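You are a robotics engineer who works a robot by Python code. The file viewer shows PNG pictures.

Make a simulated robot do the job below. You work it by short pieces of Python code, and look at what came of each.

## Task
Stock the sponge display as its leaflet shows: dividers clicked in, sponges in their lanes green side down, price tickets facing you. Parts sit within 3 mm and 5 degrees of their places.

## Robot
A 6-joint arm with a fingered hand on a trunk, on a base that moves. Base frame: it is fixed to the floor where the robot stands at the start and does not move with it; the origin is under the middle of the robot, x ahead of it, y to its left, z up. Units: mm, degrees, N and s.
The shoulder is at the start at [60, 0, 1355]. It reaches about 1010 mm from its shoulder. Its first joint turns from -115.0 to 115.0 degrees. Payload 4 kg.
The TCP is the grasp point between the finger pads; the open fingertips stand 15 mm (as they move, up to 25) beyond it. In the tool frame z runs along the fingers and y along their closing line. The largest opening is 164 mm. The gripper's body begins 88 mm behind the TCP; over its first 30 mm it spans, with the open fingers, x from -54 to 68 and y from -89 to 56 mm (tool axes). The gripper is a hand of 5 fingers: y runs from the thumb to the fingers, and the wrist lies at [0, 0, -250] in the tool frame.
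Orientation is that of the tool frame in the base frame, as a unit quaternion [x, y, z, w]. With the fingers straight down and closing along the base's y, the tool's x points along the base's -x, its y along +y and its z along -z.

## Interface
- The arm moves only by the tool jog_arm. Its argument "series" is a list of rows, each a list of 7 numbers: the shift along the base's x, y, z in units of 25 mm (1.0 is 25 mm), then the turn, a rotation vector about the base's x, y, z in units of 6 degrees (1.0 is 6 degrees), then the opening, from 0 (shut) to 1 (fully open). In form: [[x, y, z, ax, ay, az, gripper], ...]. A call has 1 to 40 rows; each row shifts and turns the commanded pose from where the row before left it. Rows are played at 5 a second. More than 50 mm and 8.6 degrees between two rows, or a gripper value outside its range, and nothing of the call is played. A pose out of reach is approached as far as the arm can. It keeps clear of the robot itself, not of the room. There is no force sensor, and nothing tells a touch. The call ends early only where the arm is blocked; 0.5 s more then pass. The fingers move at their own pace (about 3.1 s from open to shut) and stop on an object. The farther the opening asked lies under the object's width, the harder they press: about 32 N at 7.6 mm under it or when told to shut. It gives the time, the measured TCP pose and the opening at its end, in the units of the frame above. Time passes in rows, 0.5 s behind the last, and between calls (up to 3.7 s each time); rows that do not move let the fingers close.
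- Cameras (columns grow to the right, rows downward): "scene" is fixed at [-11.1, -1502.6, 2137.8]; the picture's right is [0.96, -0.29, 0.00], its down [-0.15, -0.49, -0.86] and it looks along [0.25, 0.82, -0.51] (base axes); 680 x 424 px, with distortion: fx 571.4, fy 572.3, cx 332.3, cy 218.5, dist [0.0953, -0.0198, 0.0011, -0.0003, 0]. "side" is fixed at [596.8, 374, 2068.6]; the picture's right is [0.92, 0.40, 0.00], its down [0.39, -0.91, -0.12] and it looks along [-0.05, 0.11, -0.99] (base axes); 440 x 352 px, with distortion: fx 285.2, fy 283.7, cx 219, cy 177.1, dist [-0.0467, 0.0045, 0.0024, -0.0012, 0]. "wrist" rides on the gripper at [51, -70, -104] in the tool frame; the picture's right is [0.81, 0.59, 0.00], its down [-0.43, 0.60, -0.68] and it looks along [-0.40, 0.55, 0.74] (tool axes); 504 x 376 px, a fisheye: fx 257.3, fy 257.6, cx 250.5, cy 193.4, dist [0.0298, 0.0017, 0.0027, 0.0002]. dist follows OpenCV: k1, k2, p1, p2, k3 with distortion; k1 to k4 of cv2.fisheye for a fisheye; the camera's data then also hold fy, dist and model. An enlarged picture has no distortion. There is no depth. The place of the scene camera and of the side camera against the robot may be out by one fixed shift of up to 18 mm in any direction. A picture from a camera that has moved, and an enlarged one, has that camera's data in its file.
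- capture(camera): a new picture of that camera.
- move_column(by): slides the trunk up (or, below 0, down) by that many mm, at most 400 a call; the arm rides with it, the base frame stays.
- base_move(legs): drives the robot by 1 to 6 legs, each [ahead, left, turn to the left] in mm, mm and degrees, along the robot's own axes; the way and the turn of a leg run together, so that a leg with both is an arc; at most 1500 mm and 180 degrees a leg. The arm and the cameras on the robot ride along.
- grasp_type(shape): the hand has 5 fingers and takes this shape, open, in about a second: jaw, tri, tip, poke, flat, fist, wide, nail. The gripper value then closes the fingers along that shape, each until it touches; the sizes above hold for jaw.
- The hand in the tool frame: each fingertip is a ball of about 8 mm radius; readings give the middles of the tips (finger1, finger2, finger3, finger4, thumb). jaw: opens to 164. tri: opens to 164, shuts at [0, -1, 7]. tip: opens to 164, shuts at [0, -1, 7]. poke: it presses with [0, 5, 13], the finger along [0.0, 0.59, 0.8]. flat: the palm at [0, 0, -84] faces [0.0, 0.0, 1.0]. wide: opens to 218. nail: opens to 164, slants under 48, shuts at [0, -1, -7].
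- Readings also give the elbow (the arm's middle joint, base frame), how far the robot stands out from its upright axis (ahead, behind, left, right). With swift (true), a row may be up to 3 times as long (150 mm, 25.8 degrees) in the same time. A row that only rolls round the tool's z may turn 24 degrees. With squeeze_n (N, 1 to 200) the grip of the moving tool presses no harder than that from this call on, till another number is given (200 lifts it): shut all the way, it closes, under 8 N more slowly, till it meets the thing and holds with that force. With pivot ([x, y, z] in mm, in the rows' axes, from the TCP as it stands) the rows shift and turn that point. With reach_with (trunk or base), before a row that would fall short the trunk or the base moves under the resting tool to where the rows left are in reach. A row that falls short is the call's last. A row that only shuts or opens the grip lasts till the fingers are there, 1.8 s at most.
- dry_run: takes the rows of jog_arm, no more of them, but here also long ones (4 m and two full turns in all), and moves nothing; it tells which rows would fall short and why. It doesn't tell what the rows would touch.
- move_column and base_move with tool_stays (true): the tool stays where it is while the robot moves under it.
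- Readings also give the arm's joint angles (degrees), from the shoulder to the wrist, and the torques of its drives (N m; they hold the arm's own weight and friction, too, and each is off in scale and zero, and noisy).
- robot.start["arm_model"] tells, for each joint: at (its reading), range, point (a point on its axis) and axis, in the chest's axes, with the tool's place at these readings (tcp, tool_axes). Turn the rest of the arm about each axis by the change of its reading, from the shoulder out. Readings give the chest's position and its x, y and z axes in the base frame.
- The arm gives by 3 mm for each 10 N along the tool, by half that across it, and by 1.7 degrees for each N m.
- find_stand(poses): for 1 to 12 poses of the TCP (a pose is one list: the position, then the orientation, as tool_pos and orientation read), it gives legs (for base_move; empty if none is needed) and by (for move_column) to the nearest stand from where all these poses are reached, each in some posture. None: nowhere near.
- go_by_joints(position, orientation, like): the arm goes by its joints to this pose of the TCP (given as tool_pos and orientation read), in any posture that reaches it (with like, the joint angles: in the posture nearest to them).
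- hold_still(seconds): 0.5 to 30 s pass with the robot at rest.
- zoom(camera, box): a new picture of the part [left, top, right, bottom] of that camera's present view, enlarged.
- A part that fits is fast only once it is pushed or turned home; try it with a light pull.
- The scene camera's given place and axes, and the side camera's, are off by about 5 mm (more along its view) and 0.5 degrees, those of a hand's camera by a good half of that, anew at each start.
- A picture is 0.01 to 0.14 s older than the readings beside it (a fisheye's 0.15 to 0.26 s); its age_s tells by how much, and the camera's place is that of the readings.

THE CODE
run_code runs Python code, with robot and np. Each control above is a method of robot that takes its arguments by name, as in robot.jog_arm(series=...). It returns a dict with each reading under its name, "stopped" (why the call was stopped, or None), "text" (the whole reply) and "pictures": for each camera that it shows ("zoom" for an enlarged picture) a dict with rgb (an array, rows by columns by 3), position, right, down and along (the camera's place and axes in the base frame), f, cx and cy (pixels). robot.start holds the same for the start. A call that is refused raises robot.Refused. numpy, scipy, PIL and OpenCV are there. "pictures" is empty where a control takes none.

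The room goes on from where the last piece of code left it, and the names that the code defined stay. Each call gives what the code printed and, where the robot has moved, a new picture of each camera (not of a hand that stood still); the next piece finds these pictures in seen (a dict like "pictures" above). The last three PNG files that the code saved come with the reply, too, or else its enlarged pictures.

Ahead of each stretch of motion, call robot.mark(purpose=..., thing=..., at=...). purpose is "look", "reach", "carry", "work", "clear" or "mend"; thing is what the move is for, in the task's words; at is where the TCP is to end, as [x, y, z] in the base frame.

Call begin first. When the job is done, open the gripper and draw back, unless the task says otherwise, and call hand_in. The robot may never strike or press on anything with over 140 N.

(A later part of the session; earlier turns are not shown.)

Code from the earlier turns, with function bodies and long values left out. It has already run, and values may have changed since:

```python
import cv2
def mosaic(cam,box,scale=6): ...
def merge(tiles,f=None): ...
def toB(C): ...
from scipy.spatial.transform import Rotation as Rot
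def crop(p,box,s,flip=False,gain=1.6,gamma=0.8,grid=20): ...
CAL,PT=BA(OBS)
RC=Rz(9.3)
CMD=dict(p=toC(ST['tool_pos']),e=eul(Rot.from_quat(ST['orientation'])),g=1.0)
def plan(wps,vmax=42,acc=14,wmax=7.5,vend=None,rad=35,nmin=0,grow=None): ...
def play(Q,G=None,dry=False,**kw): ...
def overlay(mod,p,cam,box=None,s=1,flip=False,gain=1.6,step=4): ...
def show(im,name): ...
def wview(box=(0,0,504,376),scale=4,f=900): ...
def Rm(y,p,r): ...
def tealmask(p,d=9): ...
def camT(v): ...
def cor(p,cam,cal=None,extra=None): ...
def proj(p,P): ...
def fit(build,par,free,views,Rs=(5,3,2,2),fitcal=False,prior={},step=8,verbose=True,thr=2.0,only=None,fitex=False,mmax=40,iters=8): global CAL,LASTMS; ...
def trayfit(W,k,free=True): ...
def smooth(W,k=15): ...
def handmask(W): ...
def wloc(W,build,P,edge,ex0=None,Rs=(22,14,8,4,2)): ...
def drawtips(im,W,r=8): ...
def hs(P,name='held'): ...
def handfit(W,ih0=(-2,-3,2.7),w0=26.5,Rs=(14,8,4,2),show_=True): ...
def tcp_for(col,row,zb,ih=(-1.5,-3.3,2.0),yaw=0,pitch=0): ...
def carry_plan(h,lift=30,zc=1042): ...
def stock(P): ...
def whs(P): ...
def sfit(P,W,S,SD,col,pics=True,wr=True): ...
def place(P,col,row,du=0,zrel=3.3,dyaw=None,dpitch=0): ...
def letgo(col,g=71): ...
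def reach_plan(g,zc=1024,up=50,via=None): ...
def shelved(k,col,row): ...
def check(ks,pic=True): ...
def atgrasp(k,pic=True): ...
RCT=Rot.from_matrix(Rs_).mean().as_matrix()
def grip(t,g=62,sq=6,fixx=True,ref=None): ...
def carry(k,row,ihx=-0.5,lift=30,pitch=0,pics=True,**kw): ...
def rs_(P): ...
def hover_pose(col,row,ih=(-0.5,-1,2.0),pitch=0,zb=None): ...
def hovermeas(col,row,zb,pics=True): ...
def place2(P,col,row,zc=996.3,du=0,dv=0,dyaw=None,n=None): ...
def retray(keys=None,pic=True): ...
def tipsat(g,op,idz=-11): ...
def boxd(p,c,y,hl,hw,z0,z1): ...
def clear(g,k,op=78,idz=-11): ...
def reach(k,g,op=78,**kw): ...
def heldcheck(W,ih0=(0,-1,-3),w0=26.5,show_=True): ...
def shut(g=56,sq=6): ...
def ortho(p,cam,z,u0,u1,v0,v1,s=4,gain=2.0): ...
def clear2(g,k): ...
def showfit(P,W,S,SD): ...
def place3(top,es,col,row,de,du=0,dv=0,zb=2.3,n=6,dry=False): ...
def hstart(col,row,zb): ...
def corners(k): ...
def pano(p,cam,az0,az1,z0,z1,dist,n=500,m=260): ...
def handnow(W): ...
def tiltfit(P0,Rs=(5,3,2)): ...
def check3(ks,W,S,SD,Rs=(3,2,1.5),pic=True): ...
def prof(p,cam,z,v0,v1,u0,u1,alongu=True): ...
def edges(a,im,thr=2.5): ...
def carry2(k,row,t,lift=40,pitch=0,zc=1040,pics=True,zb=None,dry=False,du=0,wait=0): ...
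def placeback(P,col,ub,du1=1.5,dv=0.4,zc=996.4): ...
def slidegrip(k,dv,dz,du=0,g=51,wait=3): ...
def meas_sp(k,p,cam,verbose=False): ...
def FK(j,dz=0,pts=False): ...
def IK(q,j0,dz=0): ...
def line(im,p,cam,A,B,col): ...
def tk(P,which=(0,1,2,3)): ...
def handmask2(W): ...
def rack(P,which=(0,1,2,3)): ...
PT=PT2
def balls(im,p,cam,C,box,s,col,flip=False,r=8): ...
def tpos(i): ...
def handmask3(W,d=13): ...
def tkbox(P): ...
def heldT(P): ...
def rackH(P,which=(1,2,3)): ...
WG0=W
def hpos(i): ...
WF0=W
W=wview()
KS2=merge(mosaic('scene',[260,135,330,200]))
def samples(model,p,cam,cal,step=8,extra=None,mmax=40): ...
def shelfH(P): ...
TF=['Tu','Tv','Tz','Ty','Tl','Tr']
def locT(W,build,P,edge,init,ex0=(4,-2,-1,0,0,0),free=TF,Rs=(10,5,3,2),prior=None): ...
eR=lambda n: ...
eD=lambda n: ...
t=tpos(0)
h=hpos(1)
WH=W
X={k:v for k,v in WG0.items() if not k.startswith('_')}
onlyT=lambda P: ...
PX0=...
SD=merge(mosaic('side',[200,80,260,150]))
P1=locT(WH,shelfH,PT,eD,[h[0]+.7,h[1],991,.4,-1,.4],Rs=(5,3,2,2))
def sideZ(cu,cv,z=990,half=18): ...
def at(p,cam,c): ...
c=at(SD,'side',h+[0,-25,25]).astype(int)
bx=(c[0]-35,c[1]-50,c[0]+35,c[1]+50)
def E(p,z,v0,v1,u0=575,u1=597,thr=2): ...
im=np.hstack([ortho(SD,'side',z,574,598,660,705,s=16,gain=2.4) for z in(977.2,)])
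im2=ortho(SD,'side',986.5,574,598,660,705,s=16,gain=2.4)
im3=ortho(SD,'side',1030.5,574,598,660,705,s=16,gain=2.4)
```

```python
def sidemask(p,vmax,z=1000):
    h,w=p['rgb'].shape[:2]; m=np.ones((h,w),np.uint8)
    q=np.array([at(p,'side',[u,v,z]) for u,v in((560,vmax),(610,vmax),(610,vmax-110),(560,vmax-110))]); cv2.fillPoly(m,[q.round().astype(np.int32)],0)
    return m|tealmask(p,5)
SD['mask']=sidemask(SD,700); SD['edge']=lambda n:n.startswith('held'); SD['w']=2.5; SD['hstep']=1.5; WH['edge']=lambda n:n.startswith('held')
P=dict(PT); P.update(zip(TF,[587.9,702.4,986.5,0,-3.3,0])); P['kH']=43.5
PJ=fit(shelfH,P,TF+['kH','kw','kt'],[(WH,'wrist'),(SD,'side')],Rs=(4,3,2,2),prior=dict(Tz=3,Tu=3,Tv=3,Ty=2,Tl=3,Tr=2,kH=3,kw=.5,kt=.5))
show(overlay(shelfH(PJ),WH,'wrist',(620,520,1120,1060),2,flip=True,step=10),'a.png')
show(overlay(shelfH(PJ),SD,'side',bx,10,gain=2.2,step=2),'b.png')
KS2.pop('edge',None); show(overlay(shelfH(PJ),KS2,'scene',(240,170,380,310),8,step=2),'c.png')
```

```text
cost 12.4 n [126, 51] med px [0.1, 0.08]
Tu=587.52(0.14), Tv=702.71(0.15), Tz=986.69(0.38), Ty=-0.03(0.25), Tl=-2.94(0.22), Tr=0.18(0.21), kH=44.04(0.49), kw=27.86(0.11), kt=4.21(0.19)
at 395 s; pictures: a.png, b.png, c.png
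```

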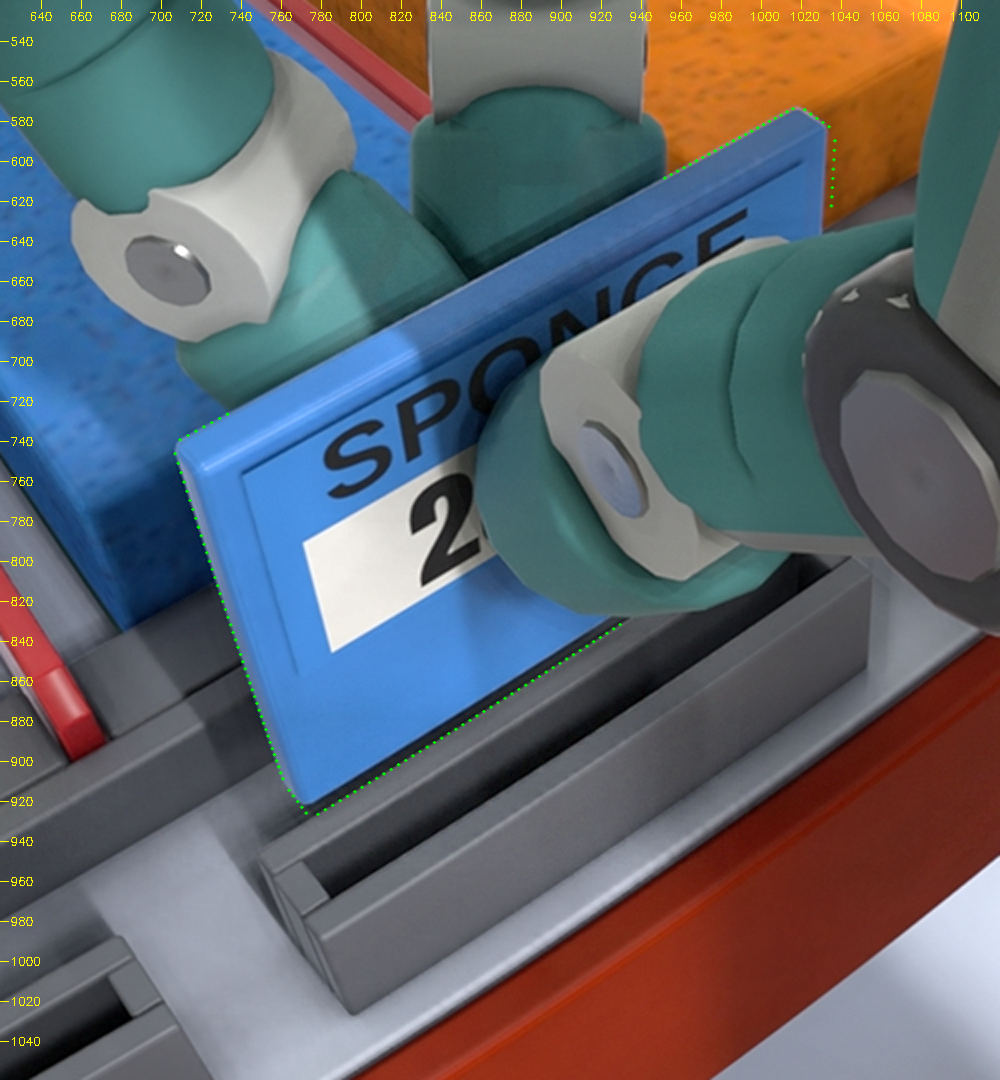

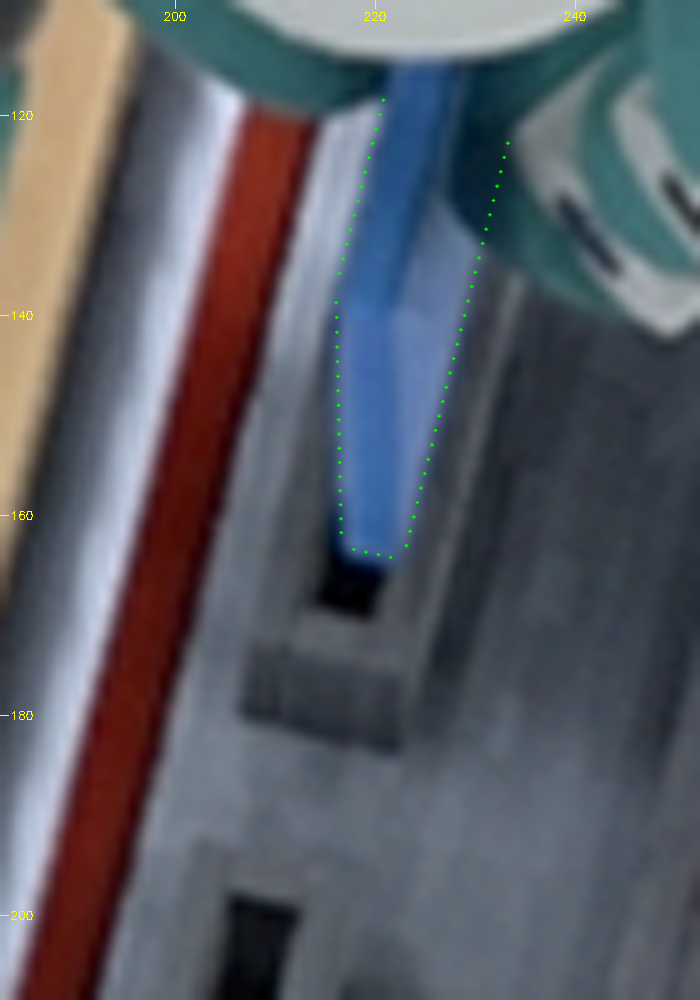

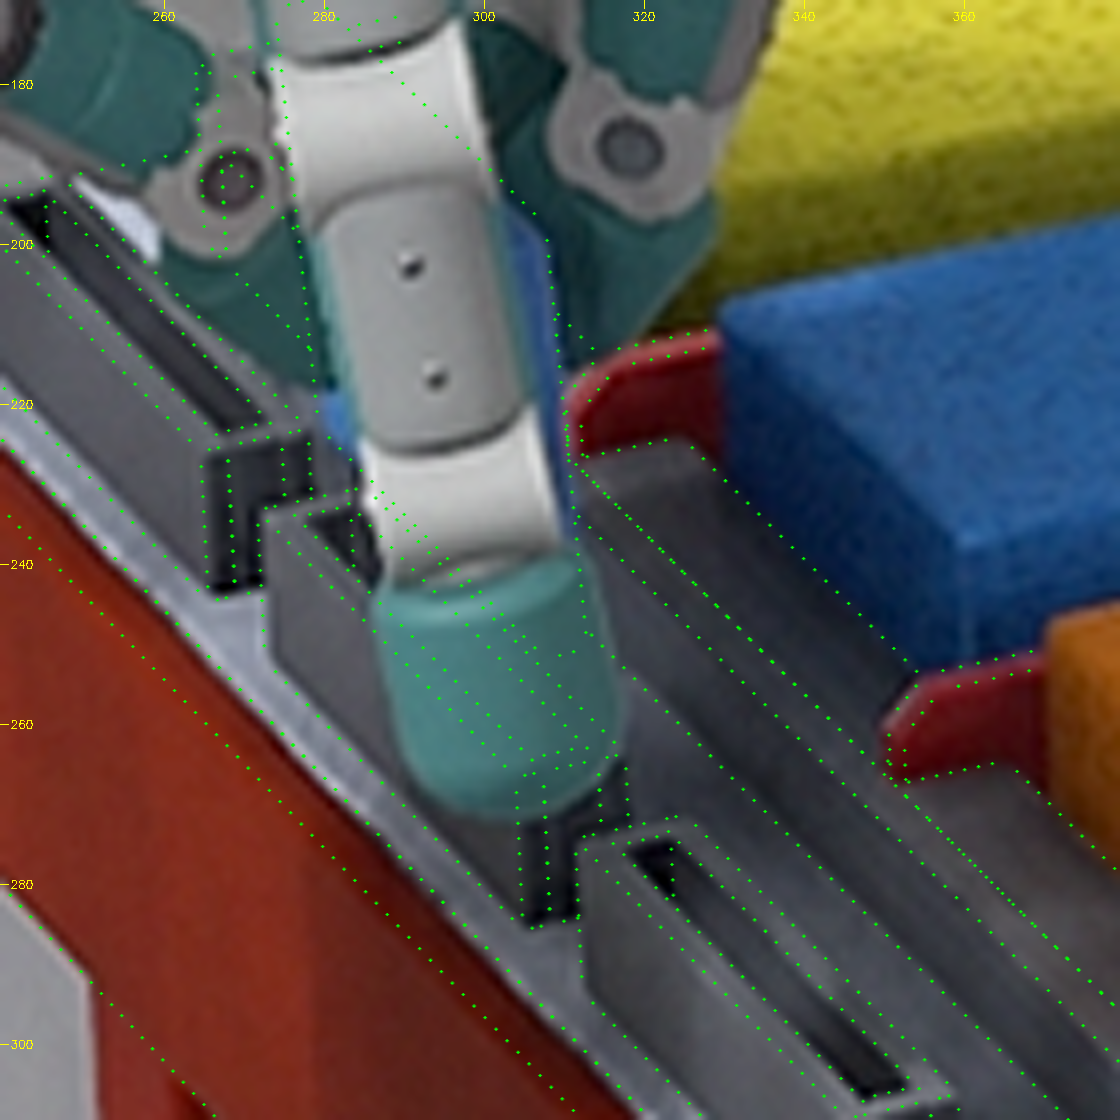

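```python
PT.update(kH=44,kw=27.9,kt=4.1)
p=CMD['p'].copy()
play(plan([(p[0],p[1]+.2,1013.8,-90.1,0,6.0)],vmax=6,acc=4,nmin=3))
def sideT(i,zb,name='a.png',dv=0):
    h=hpos(i); p=sideZ(h[0],h[1]-20,990,25); v0=h[1]-27.9+dv
    print('holder',np.round(h,2))
    f=lambda z,a,b:[e for e in edges(*prof(p,'side',z,a,b,h[0]-9,h[0]+10),thr=12)]
    print(' wall  ',f(977.2,h[1]-31.5,h[1]-29.8)); print(' bottom',f(zb,v0+2,v0+16)); print(' top   ',f(zb+44,v0+2,v0+12))
    print(' end bottom',edges(*prof(p,'side',zb,h[0]-1,h[0]+1,v0-8,v0+6,alongu=False),thr=10),'want',round(v0-dv,1))
    show(np.vstack([ortho(p,'side',z,h[0]-12,h[0]+12,h[1]-43,h[1]+7,s=14,gain=2.4) for z in(977.2,zb,zb+44)]),name); return p
SD=sideT(1,979.5)
W=wview(); show(crop(W,(620,520,1120,1060),2,True,grid=0),'b.png')
```

```text
t 396.1 stop None C [ 584.8  698.  1015.8] rot(cart zyx) [-90.12, -0.16, 6.01] open 0.5
 tips [[95.4, -30.3, 3.1], [6.0, 7.5, 8.0], [-6.3, 7.3, 8.0], [-90.3, -28.9, 4.6], [-0.1, -8.1, 5.6]]
 j [-40.1, 8.3, 0.0, 116.5, -4.1, 50.0, 33.7] tq [0.71, -16.06, -0.03, -10.03, 0.12, -0.25, -0.41] chest [39.5, 492.5, 1119.7]
 rows 3 cmd [ 584.4  701.6 1013.8] [-90.1, 0.0, 6.0] meas-cmd [ 0.4 -3.6  2. ]
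holder [585.9 702.9 961.3]
 wall   [(578.0, -12), (583.4, 14), (591.0, 13), (592.5, -35), (595.5, 20)]
 bottom [(578.0, -15), (580.4, -41), (582.4, 37), (586.6, 13), (588.1, -70), (591.5, 38), (592.6, -35)]
 top    [(578.1, -20), (579.4, 100), (580.5, -24), (581.4, 17), (582.8, -78), (584.1, 34), (587.2, -13), (588.0, 12), (590.0, -28), (593.5, 23)]
 end bottom [(669.5, 15), (672.8, -48), (674.1, 59)] want 675.0
at 396 s; pictures: scene, wrist, side, a.png, b.png
```

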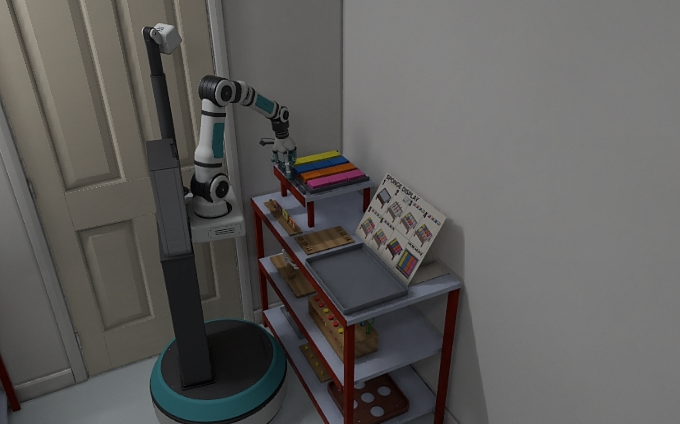

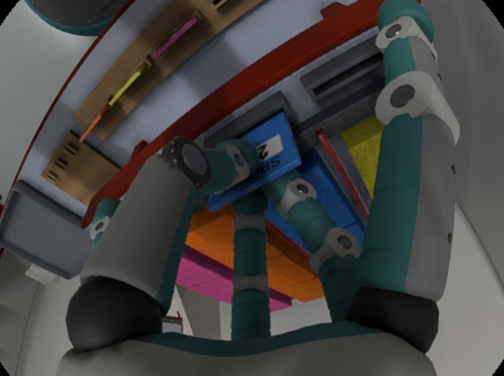

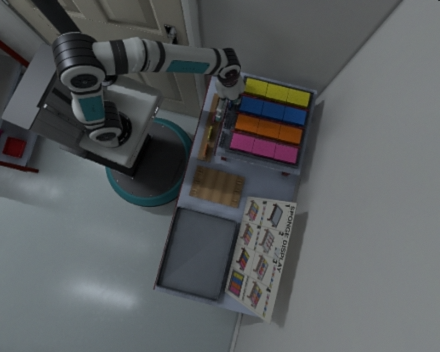

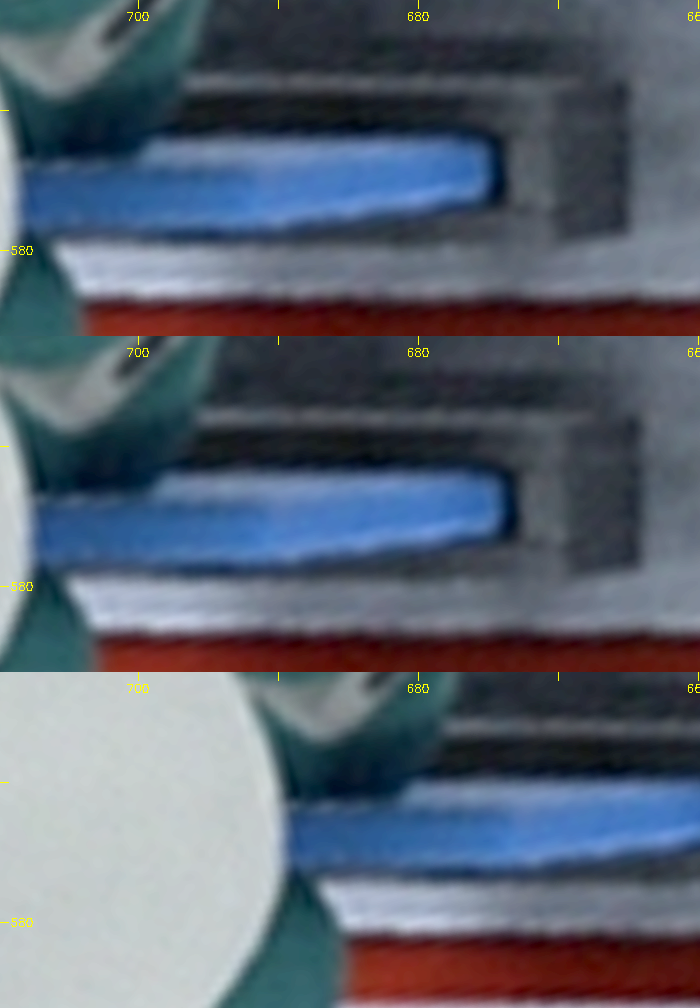

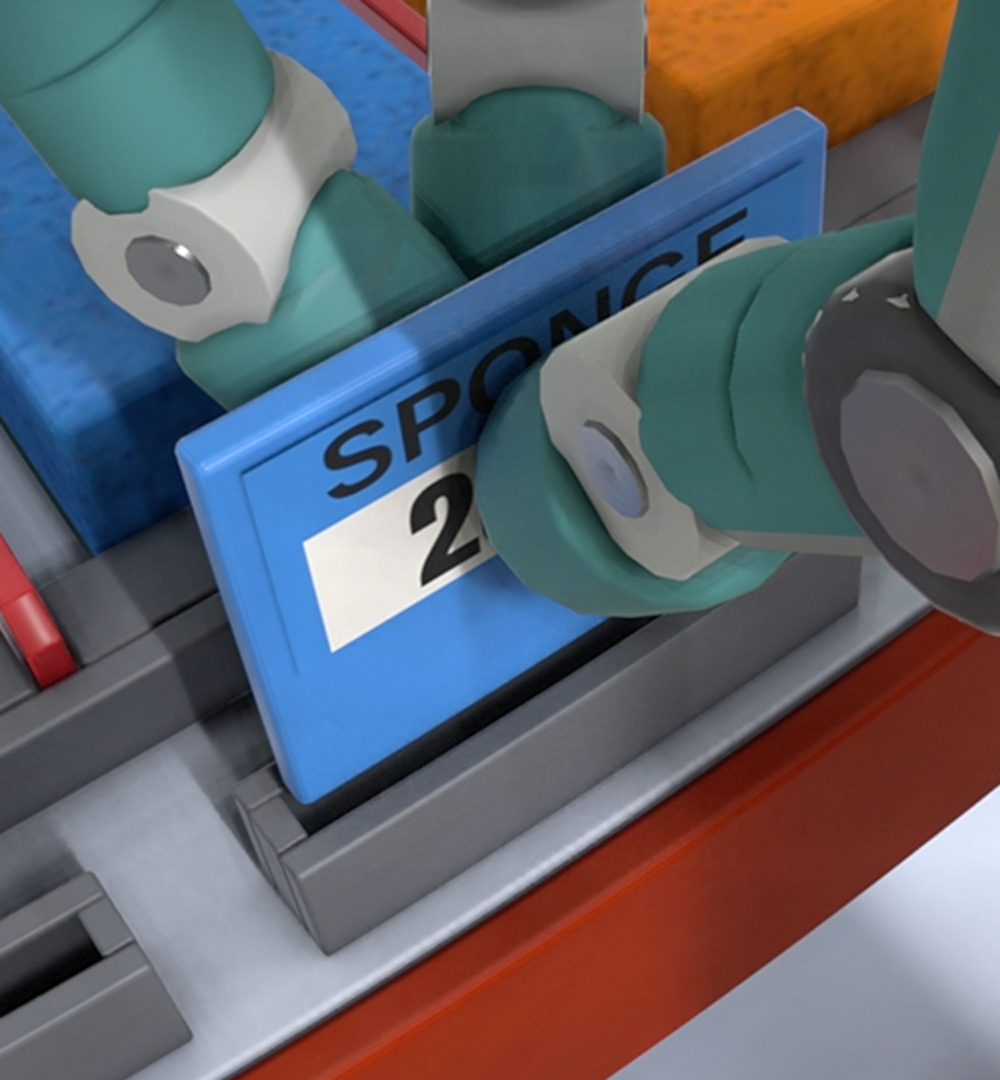

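```python
def joint(W,SD,i,init,ex0=(5.5,-1.5,-2,0,0,0),draw=True):
    h=hpos(i); P=dict(PT); P.update(zip(TF,init)); PW=dict(P)
    W['mask']=handmask3(W,9); W['exs']=[3,3,3,.25,.25,.25]; W['ex']=np.array(ex0,float); W['edge']=lambda n:eD(n)
    mod=shelfH(P); fit(lambda P:mod,P,[],[(W,'wrist')],Rs=(14,8,4,2),fitex=True,step=8,verbose=False)
    print('hand',handnow(W)[0]+3*Rm(*W['cmd']['e'])@[0,1,0]-W['cmd']['p'], 'ex',np.round(W['ex'],2))
    Rq,pq=camT(W); Rt=RC.T@Rq@RCT.T; print('tool zyx',np.round(Rot.from_matrix(Rt@np.diag([-1,1,-1])).as_euler('ZYX',degrees=True),2))
    SD['mask']=sidemask(SD,h[1]-3); SD['edge']=lambda n:n.startswith('held'); SD['w']=2.5; SD['hstep']=1.5; W['edge']=lambda n:n.startswith('held')
    P=fit(shelfH,P,TF,[(W,'wrist'),(SD,'side')],Rs=(5,3,2,2),prior=dict(Tz=3,Tu=3,Tv=3,Ty=2,Tl=3,Tr=2))
    print('bottom - slot',np.round([P['Tu']-h[0],P['Tv']-h[1],P['Tz']-977.2],2))
    if draw:
        W['edge']=lambda n:eD(n) or n.startswith('held'); SD['edge']=W['edge']
        a=overlay(shelfH(P),W,'wrist',(620,520,1120,1020),2,flip=True,step=10)
        c=at(SD,'side',h+[0,-25,25]).astype(int); b=overlay(shelfH(P),SD,'side',(c[0]-25,c[1]-50,c[0]+25,c[1]+50),10,gain=2.2,step=2)
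        show(np.hstack([a,b]),'j.png')
    return P
h=hpos(1)
PJ=joint(W,SD,1,[586.0,702.5,980.3,0,-1,0])
```

```text
hand [1.7 2.1 1.6] ex [ 5.3 -3.4 -3.1 -0.3  0.2  0.1]
tool zyx [-90.1  -0.    6.4]
cost 42.1 n [120, 59] med px [0.11, 0.18]
Tu=586.26(0.08), Tv=703.21(0.11), Tz=980.01(0.14), Ty=-0.44(0.20), Tl=-1.66(0.16), Tr=-0.12(0.20)
bottom - slot [0.4 0.3 2.8]
at 396 s; pictures: j.png
```

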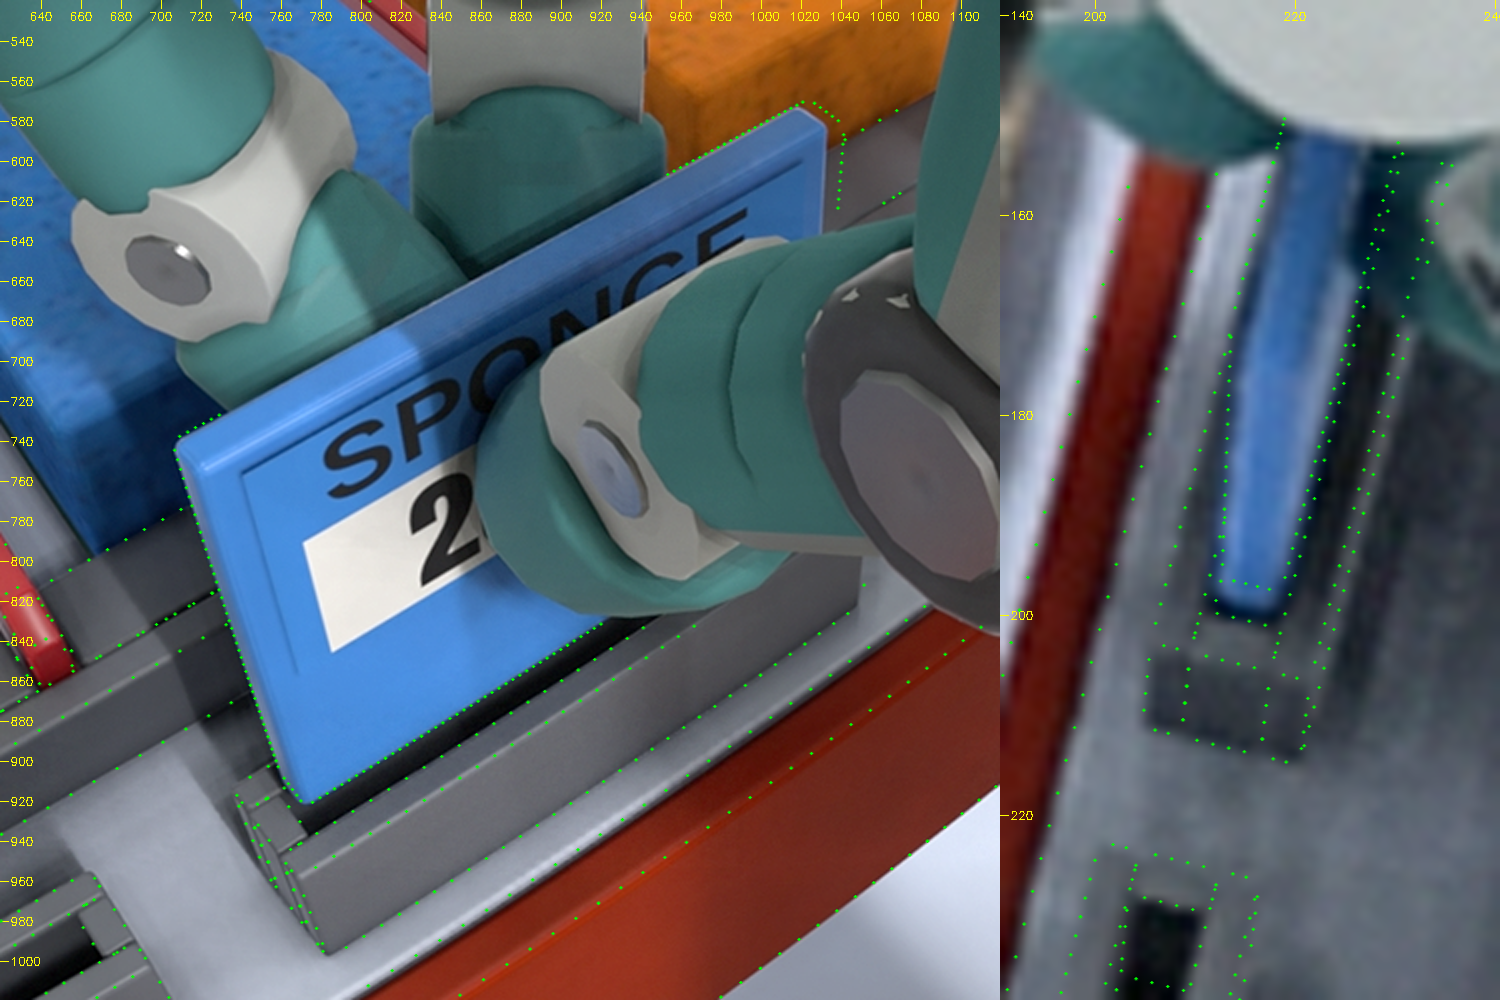

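```python
p=CMD['p'].copy()
play(plan([(p[0],p[1]+.15,p[2]-1.2,-90.1,0,5.3),(p[0],p[1]+.15,p[2]-7,-90.1,0,5.3)],vmax=2.5,acc=2,rad=.3))
SD=sideT(1,977.2)
W=wview(); show(crop(W,(620,520,1120,1060),2,True,grid=0),'b.png')
```

```text
t 397.2 stop None C [ 585.9  697.9 1009.3] rot(cart zyx) [-90.35, 0.24, 5.22] open 1.2
 tips [[95.4, -30.3, 3.1], [6.0, 7.5, 8.0], [-5.0, 6.5, 7.7], [-90.3, -28.9, 4.6], [0.2, -7.8, 5.0]]
 j [-39.7, 9.3, 0.0, 116.4, -3.3, 49.6, 33.2] tq [0.12, -15.96, 0.29, -10.14, 0.07, -0.22, -0.32] chest [39.6, 492.5, 1119.7]
 rows 4 cmd [ 584.4  701.7 1006.8] [-90.1, 0.0, 5.3] meas-cmd [ 1.5 -3.8  2.5]
holder [585.9 702.9 961.3]
 wall   [(577.9, -13), (583.5, 13), (592.5, -39), (595.5, 22)]
 bottom [(577.9, -16), (580.3, -38), (582.9, 46), (584.4, -14), (588.0, -62), (591.4, 43), (592.6, -43)]
 top    [(578.1, -16), (579.3, 76), (580.3, -26), (581.3, 14), (582.7, -59), (584.7, 25), (588.0, -12), (589.7, -25), (594.1, 22)]
 end bottom [(670.4, 12), (673.4, -12), (674.1, 10), (675.8, 11)] want 675.0
at 397 s; pictures: scene, wrist, side, a.png, b.png
```

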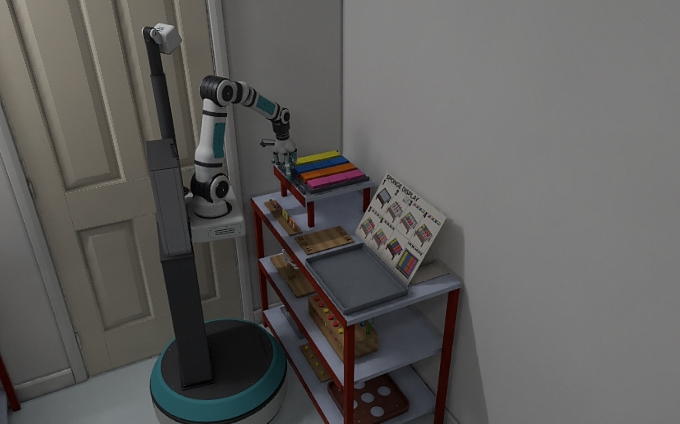

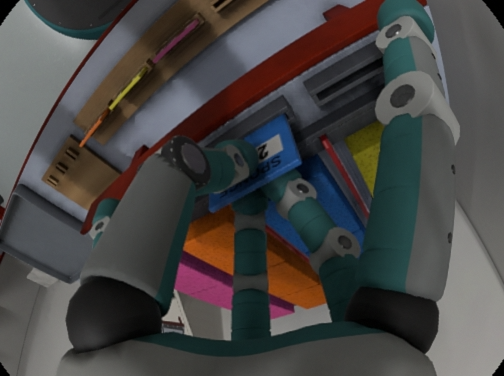

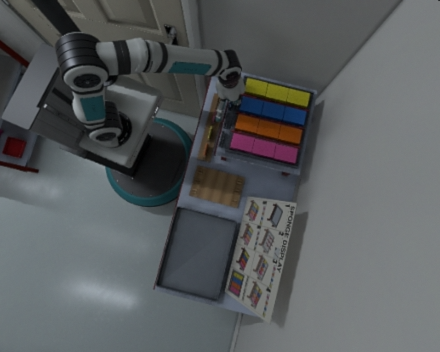

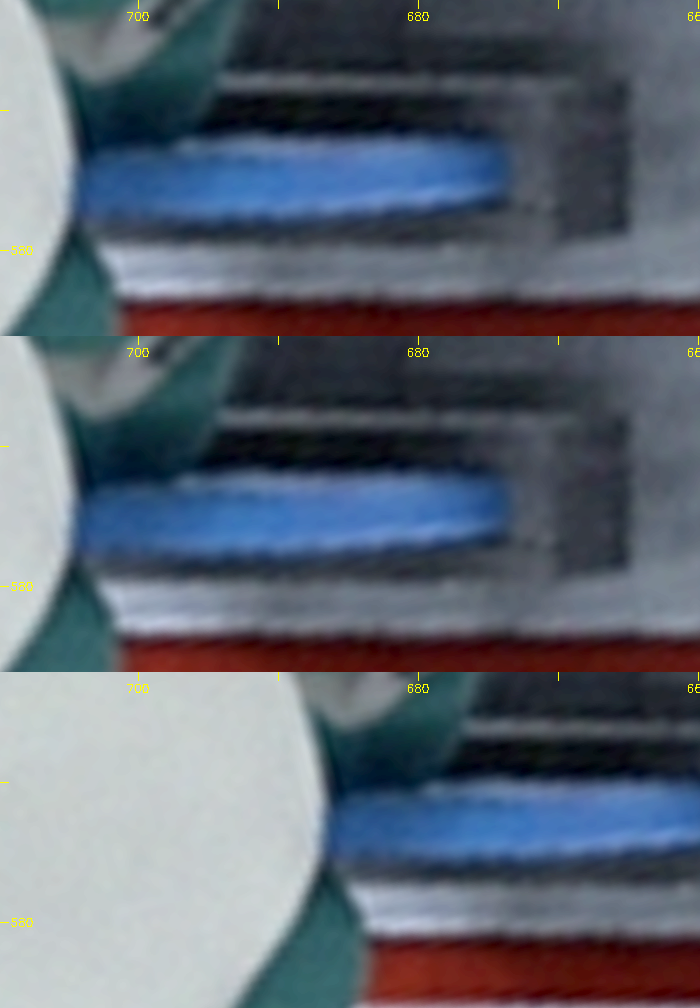

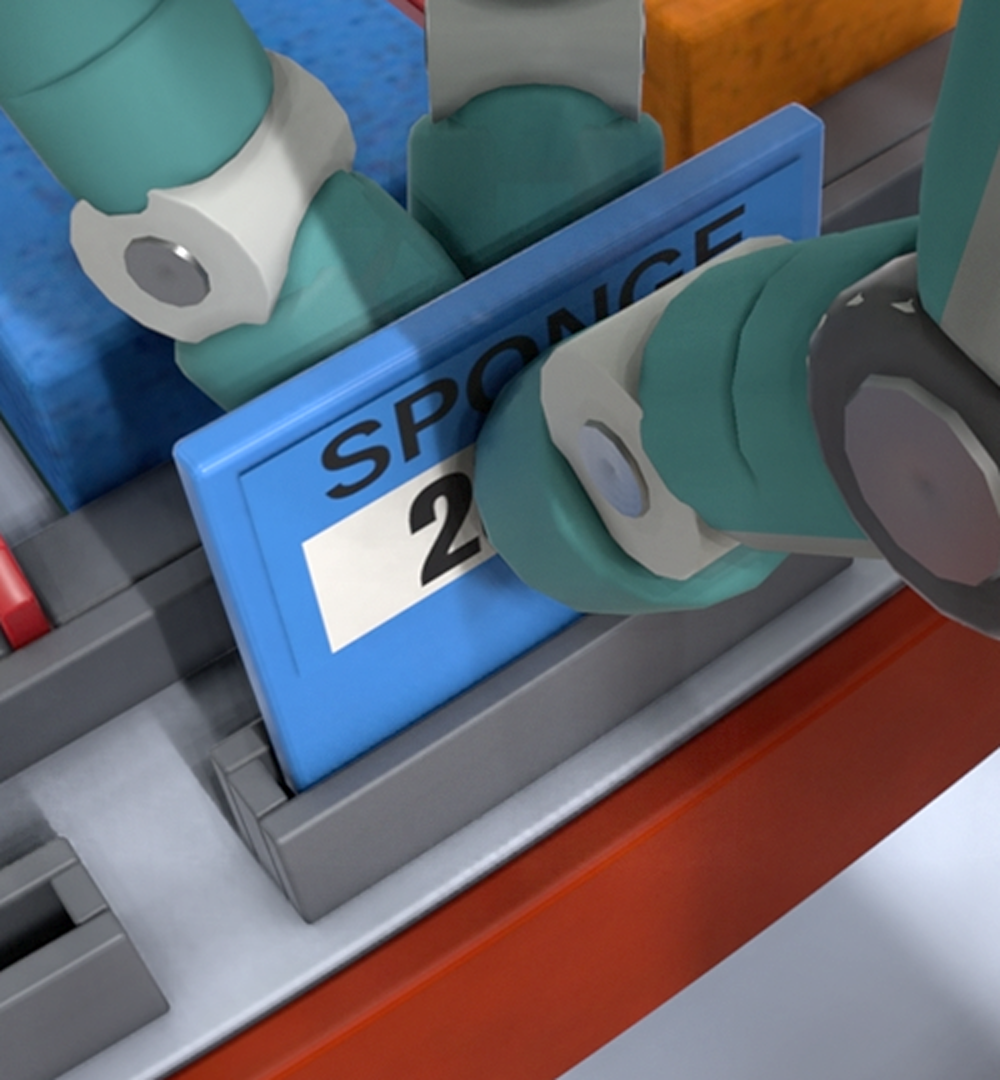

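```python
robot.mark(purpose='work',thing='blue price ticket',at=toB(hpos(1)+[0,0,32]).tolist())
p=CMD['p'].copy()
play(plan([(p[0],p[1]+.6,p[2]-4,-90.1,0,5.3),(p[0],p[1]+.6,991.2,-90.1,0,5.3)],vmax=4,acc=2.5,rad=1))
W=wview(); show(crop(W,(620,450,1120,1000),2,True,grid=0),'b.png'); WP=W
KS2=merge(mosaic('scene',[260,135,330,200])); show(crop(KS2,(220,150,400,330),6,grid=0),'c.png')
```

```text
t 398.8 stop None C [585.2 700.  996.9] rot(cart zyx) [-90.35, 0.3, 5.47] open 1.6
 tips [[95.4, -30.3, 3.1], [6.0, 7.5, 8.0], [-5.8, 7.5, 6.7], [-90.3, -28.9, 4.6], [0.1, -8.0, 5.0]]
 j [-39.9, 10.4, 0.0, 117.1, -3.5, 47.7, 33.5] tq [-0.65, -11.91, 0.17, -7.17, 0.41, -0.13, -0.29] chest [40.7, 491.4, 1119.7]
 rows 6 cmd [584.4 702.3 991.2] [-90.1, 0.0, 5.3] meas-cmd [ 0.8 -2.3  5.7]
at 399 s; pictures: scene, wrist, side, b.png, c.png
```

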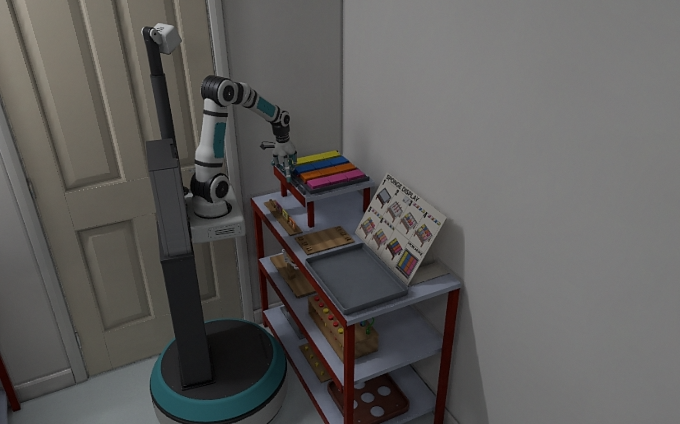

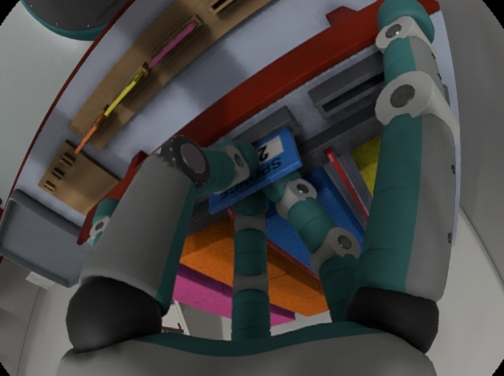

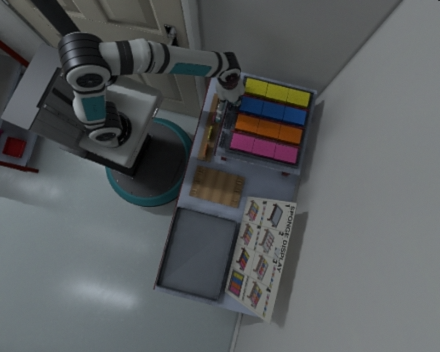

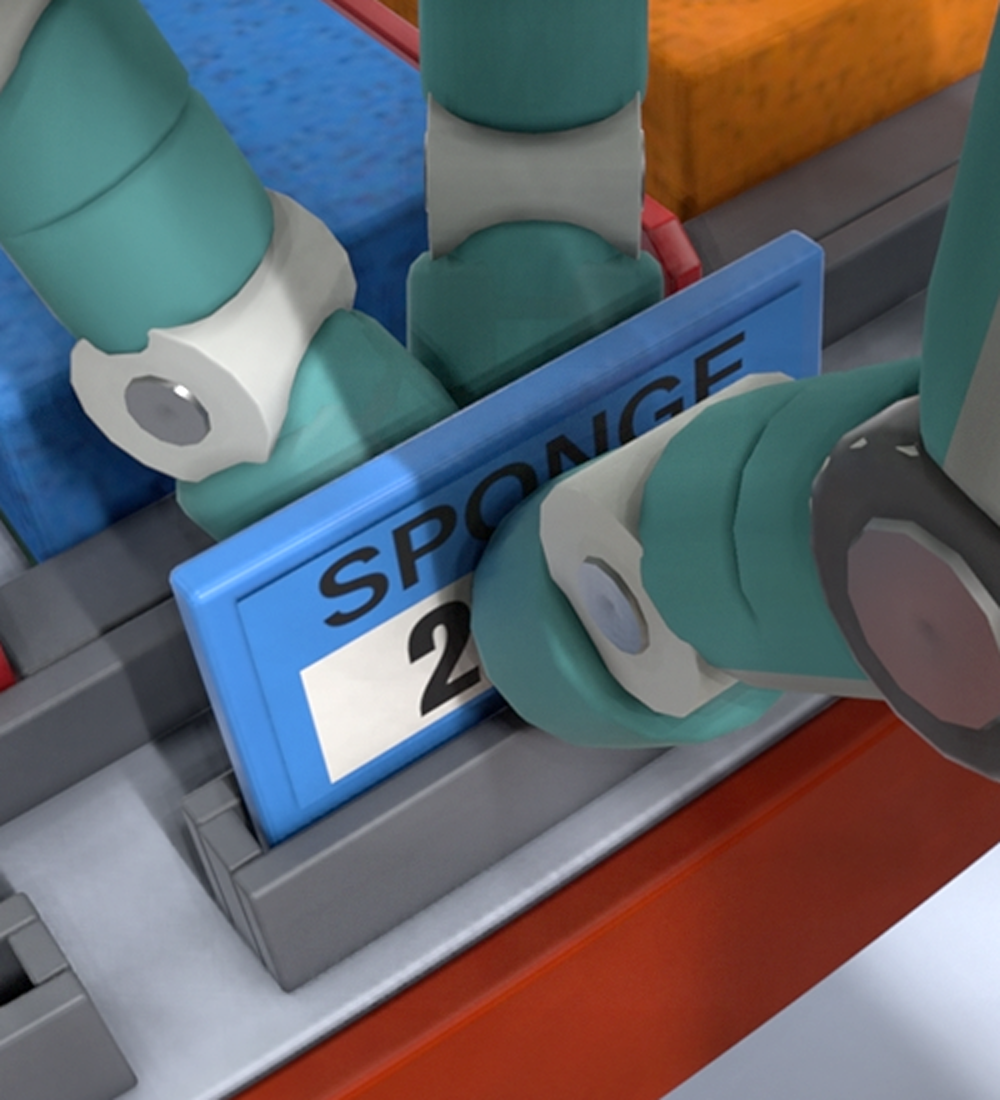

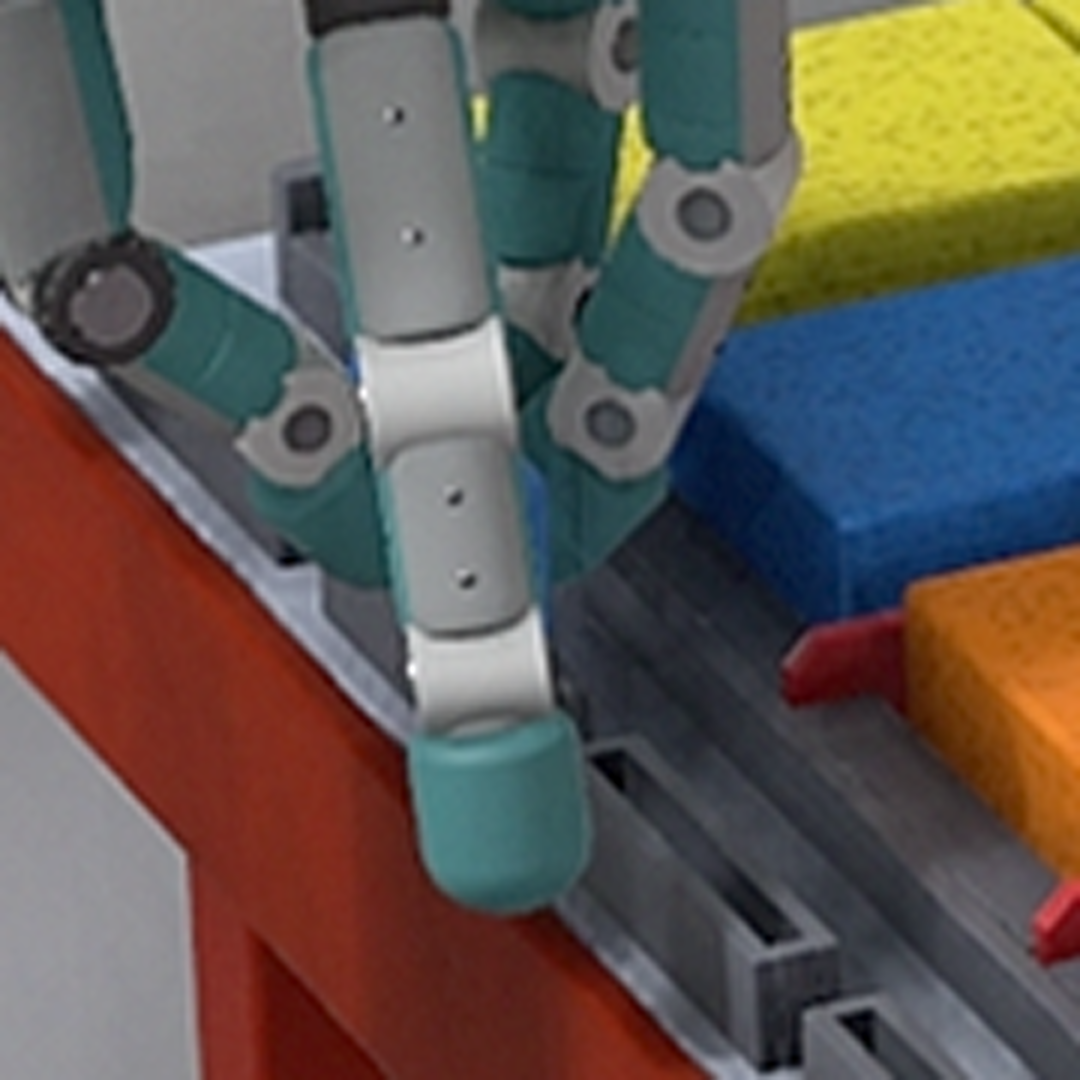

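```python
p=CMD['p'].copy()
play(plan([(p[0],p[1],998.0,-90.1,0,5.3)],vmax=3,acc=2.5))
W=wview(); show(np.hstack([crop(WP,(680,700,900,960),3,True,grid=20),crop(W,(680,700,900,960),3,True,grid=20)]),'b.png')
```

```text
t 399.8 stop None C [584.6 698.9 998.7] rot(cart zyx) [-90.45, 0.07, 5.37] open 0.9
 tips [[95.4, -30.3, 3.1], [6.0, 7.5, 8.0], [-5.8, 7.5, 6.7], [-90.3, -28.9, 4.6], [0.0, -7.6, 6.0]]
 j [-39.8, 10.0, 0.0, 116.9, -3.4, 48.4, 33.4] tq [0.43, -16.51, 0.11, -10.32, 0.18, -0.09, -0.36] chest [39.7, 492.6, 1120.7]
 rows 4 cmd [584.4 702.3 998. ] [-90.1, 0.0, 5.3] meas-cmd [ 0.3 -3.4  0.7]
at 400 s; pictures: scene, wrist, side, b.png
```

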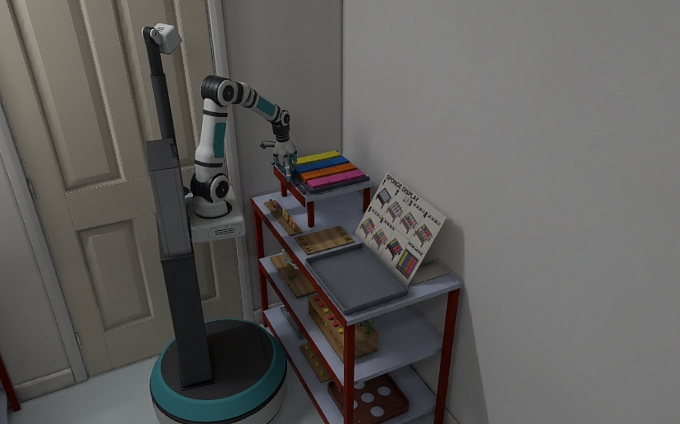

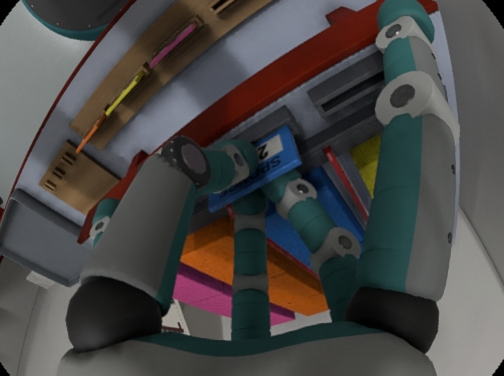

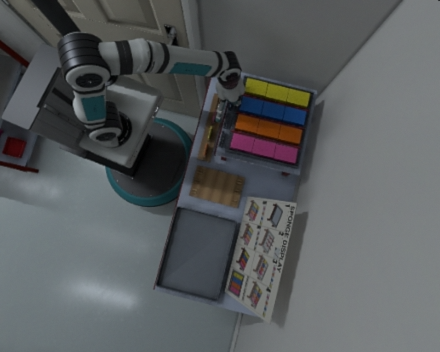

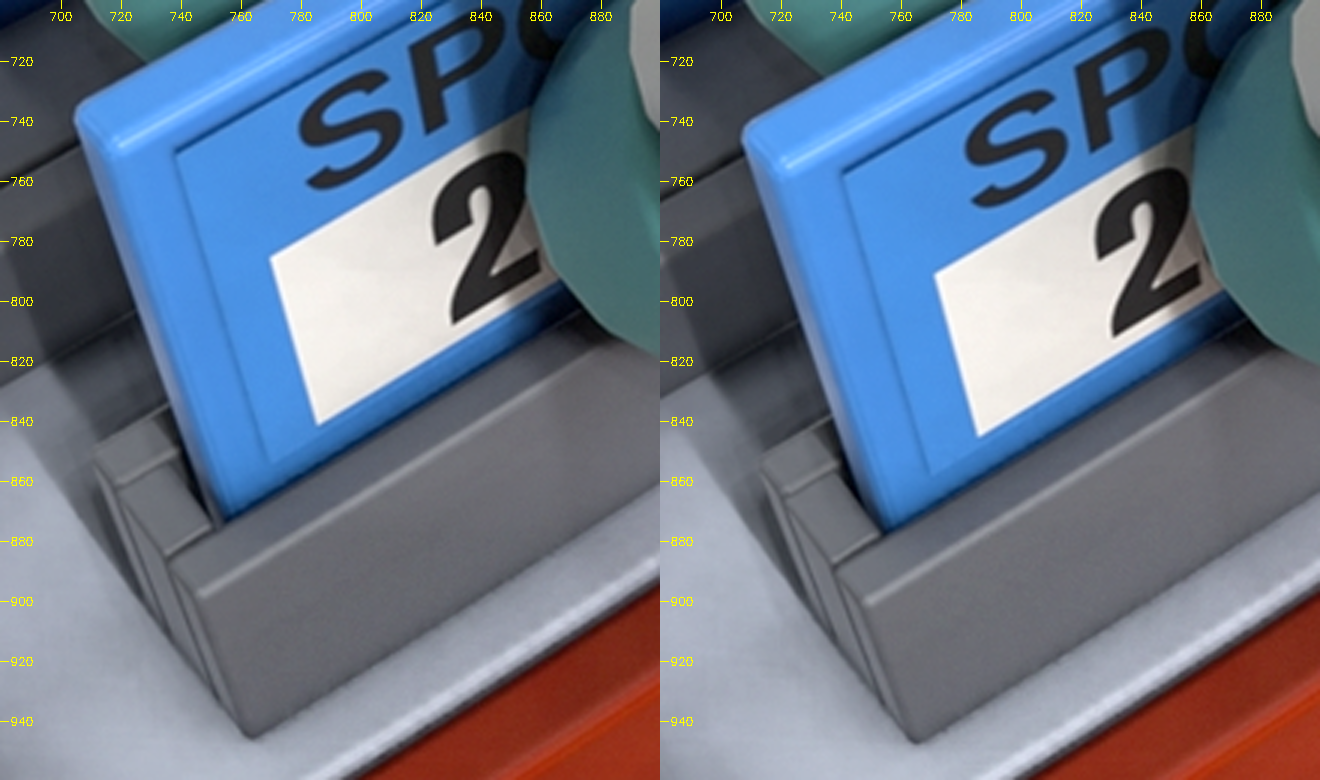

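```python
p=CMD['p'].copy(); WQ=W
play(plan([(p[0],p[1],1000.6,-90.1,0,5.3)],vmax=3,acc=2.5))
W=wview(); show(np.hstack([crop(WQ,(680,700,900,960),3,True,grid=20),crop(W,(680,700,900,960),3,True,grid=20)]),'b.png')
```

```text
t 400.5 stop None C [ 585.1  699.3 1002.5] rot(cart zyx) [-90.45, 0.07, 5.37] open 0.9
 tips [[95.4, -30.3, 3.1], [6.0, 7.5, 8.0], [-5.8, 7.5, 6.7], [-90.3, -28.9, 4.6], [0.0, -7.6, 6.0]]
 j [-39.8, 9.9, 0.0, 116.7, -3.4, 48.7, 33.4] tq [-0.36, -16.46, 0.15, -10.47, 0.1, -0.12, -0.34] chest [39.7, 492.6, 1120.8]
 rows 2 cmd [ 584.4  702.3 1000.6] [-90.1, 0.0, 5.3] meas-cmd [ 0.7 -3.   1.9]
at 401 s; pictures: scene, wrist, side, b.png
```

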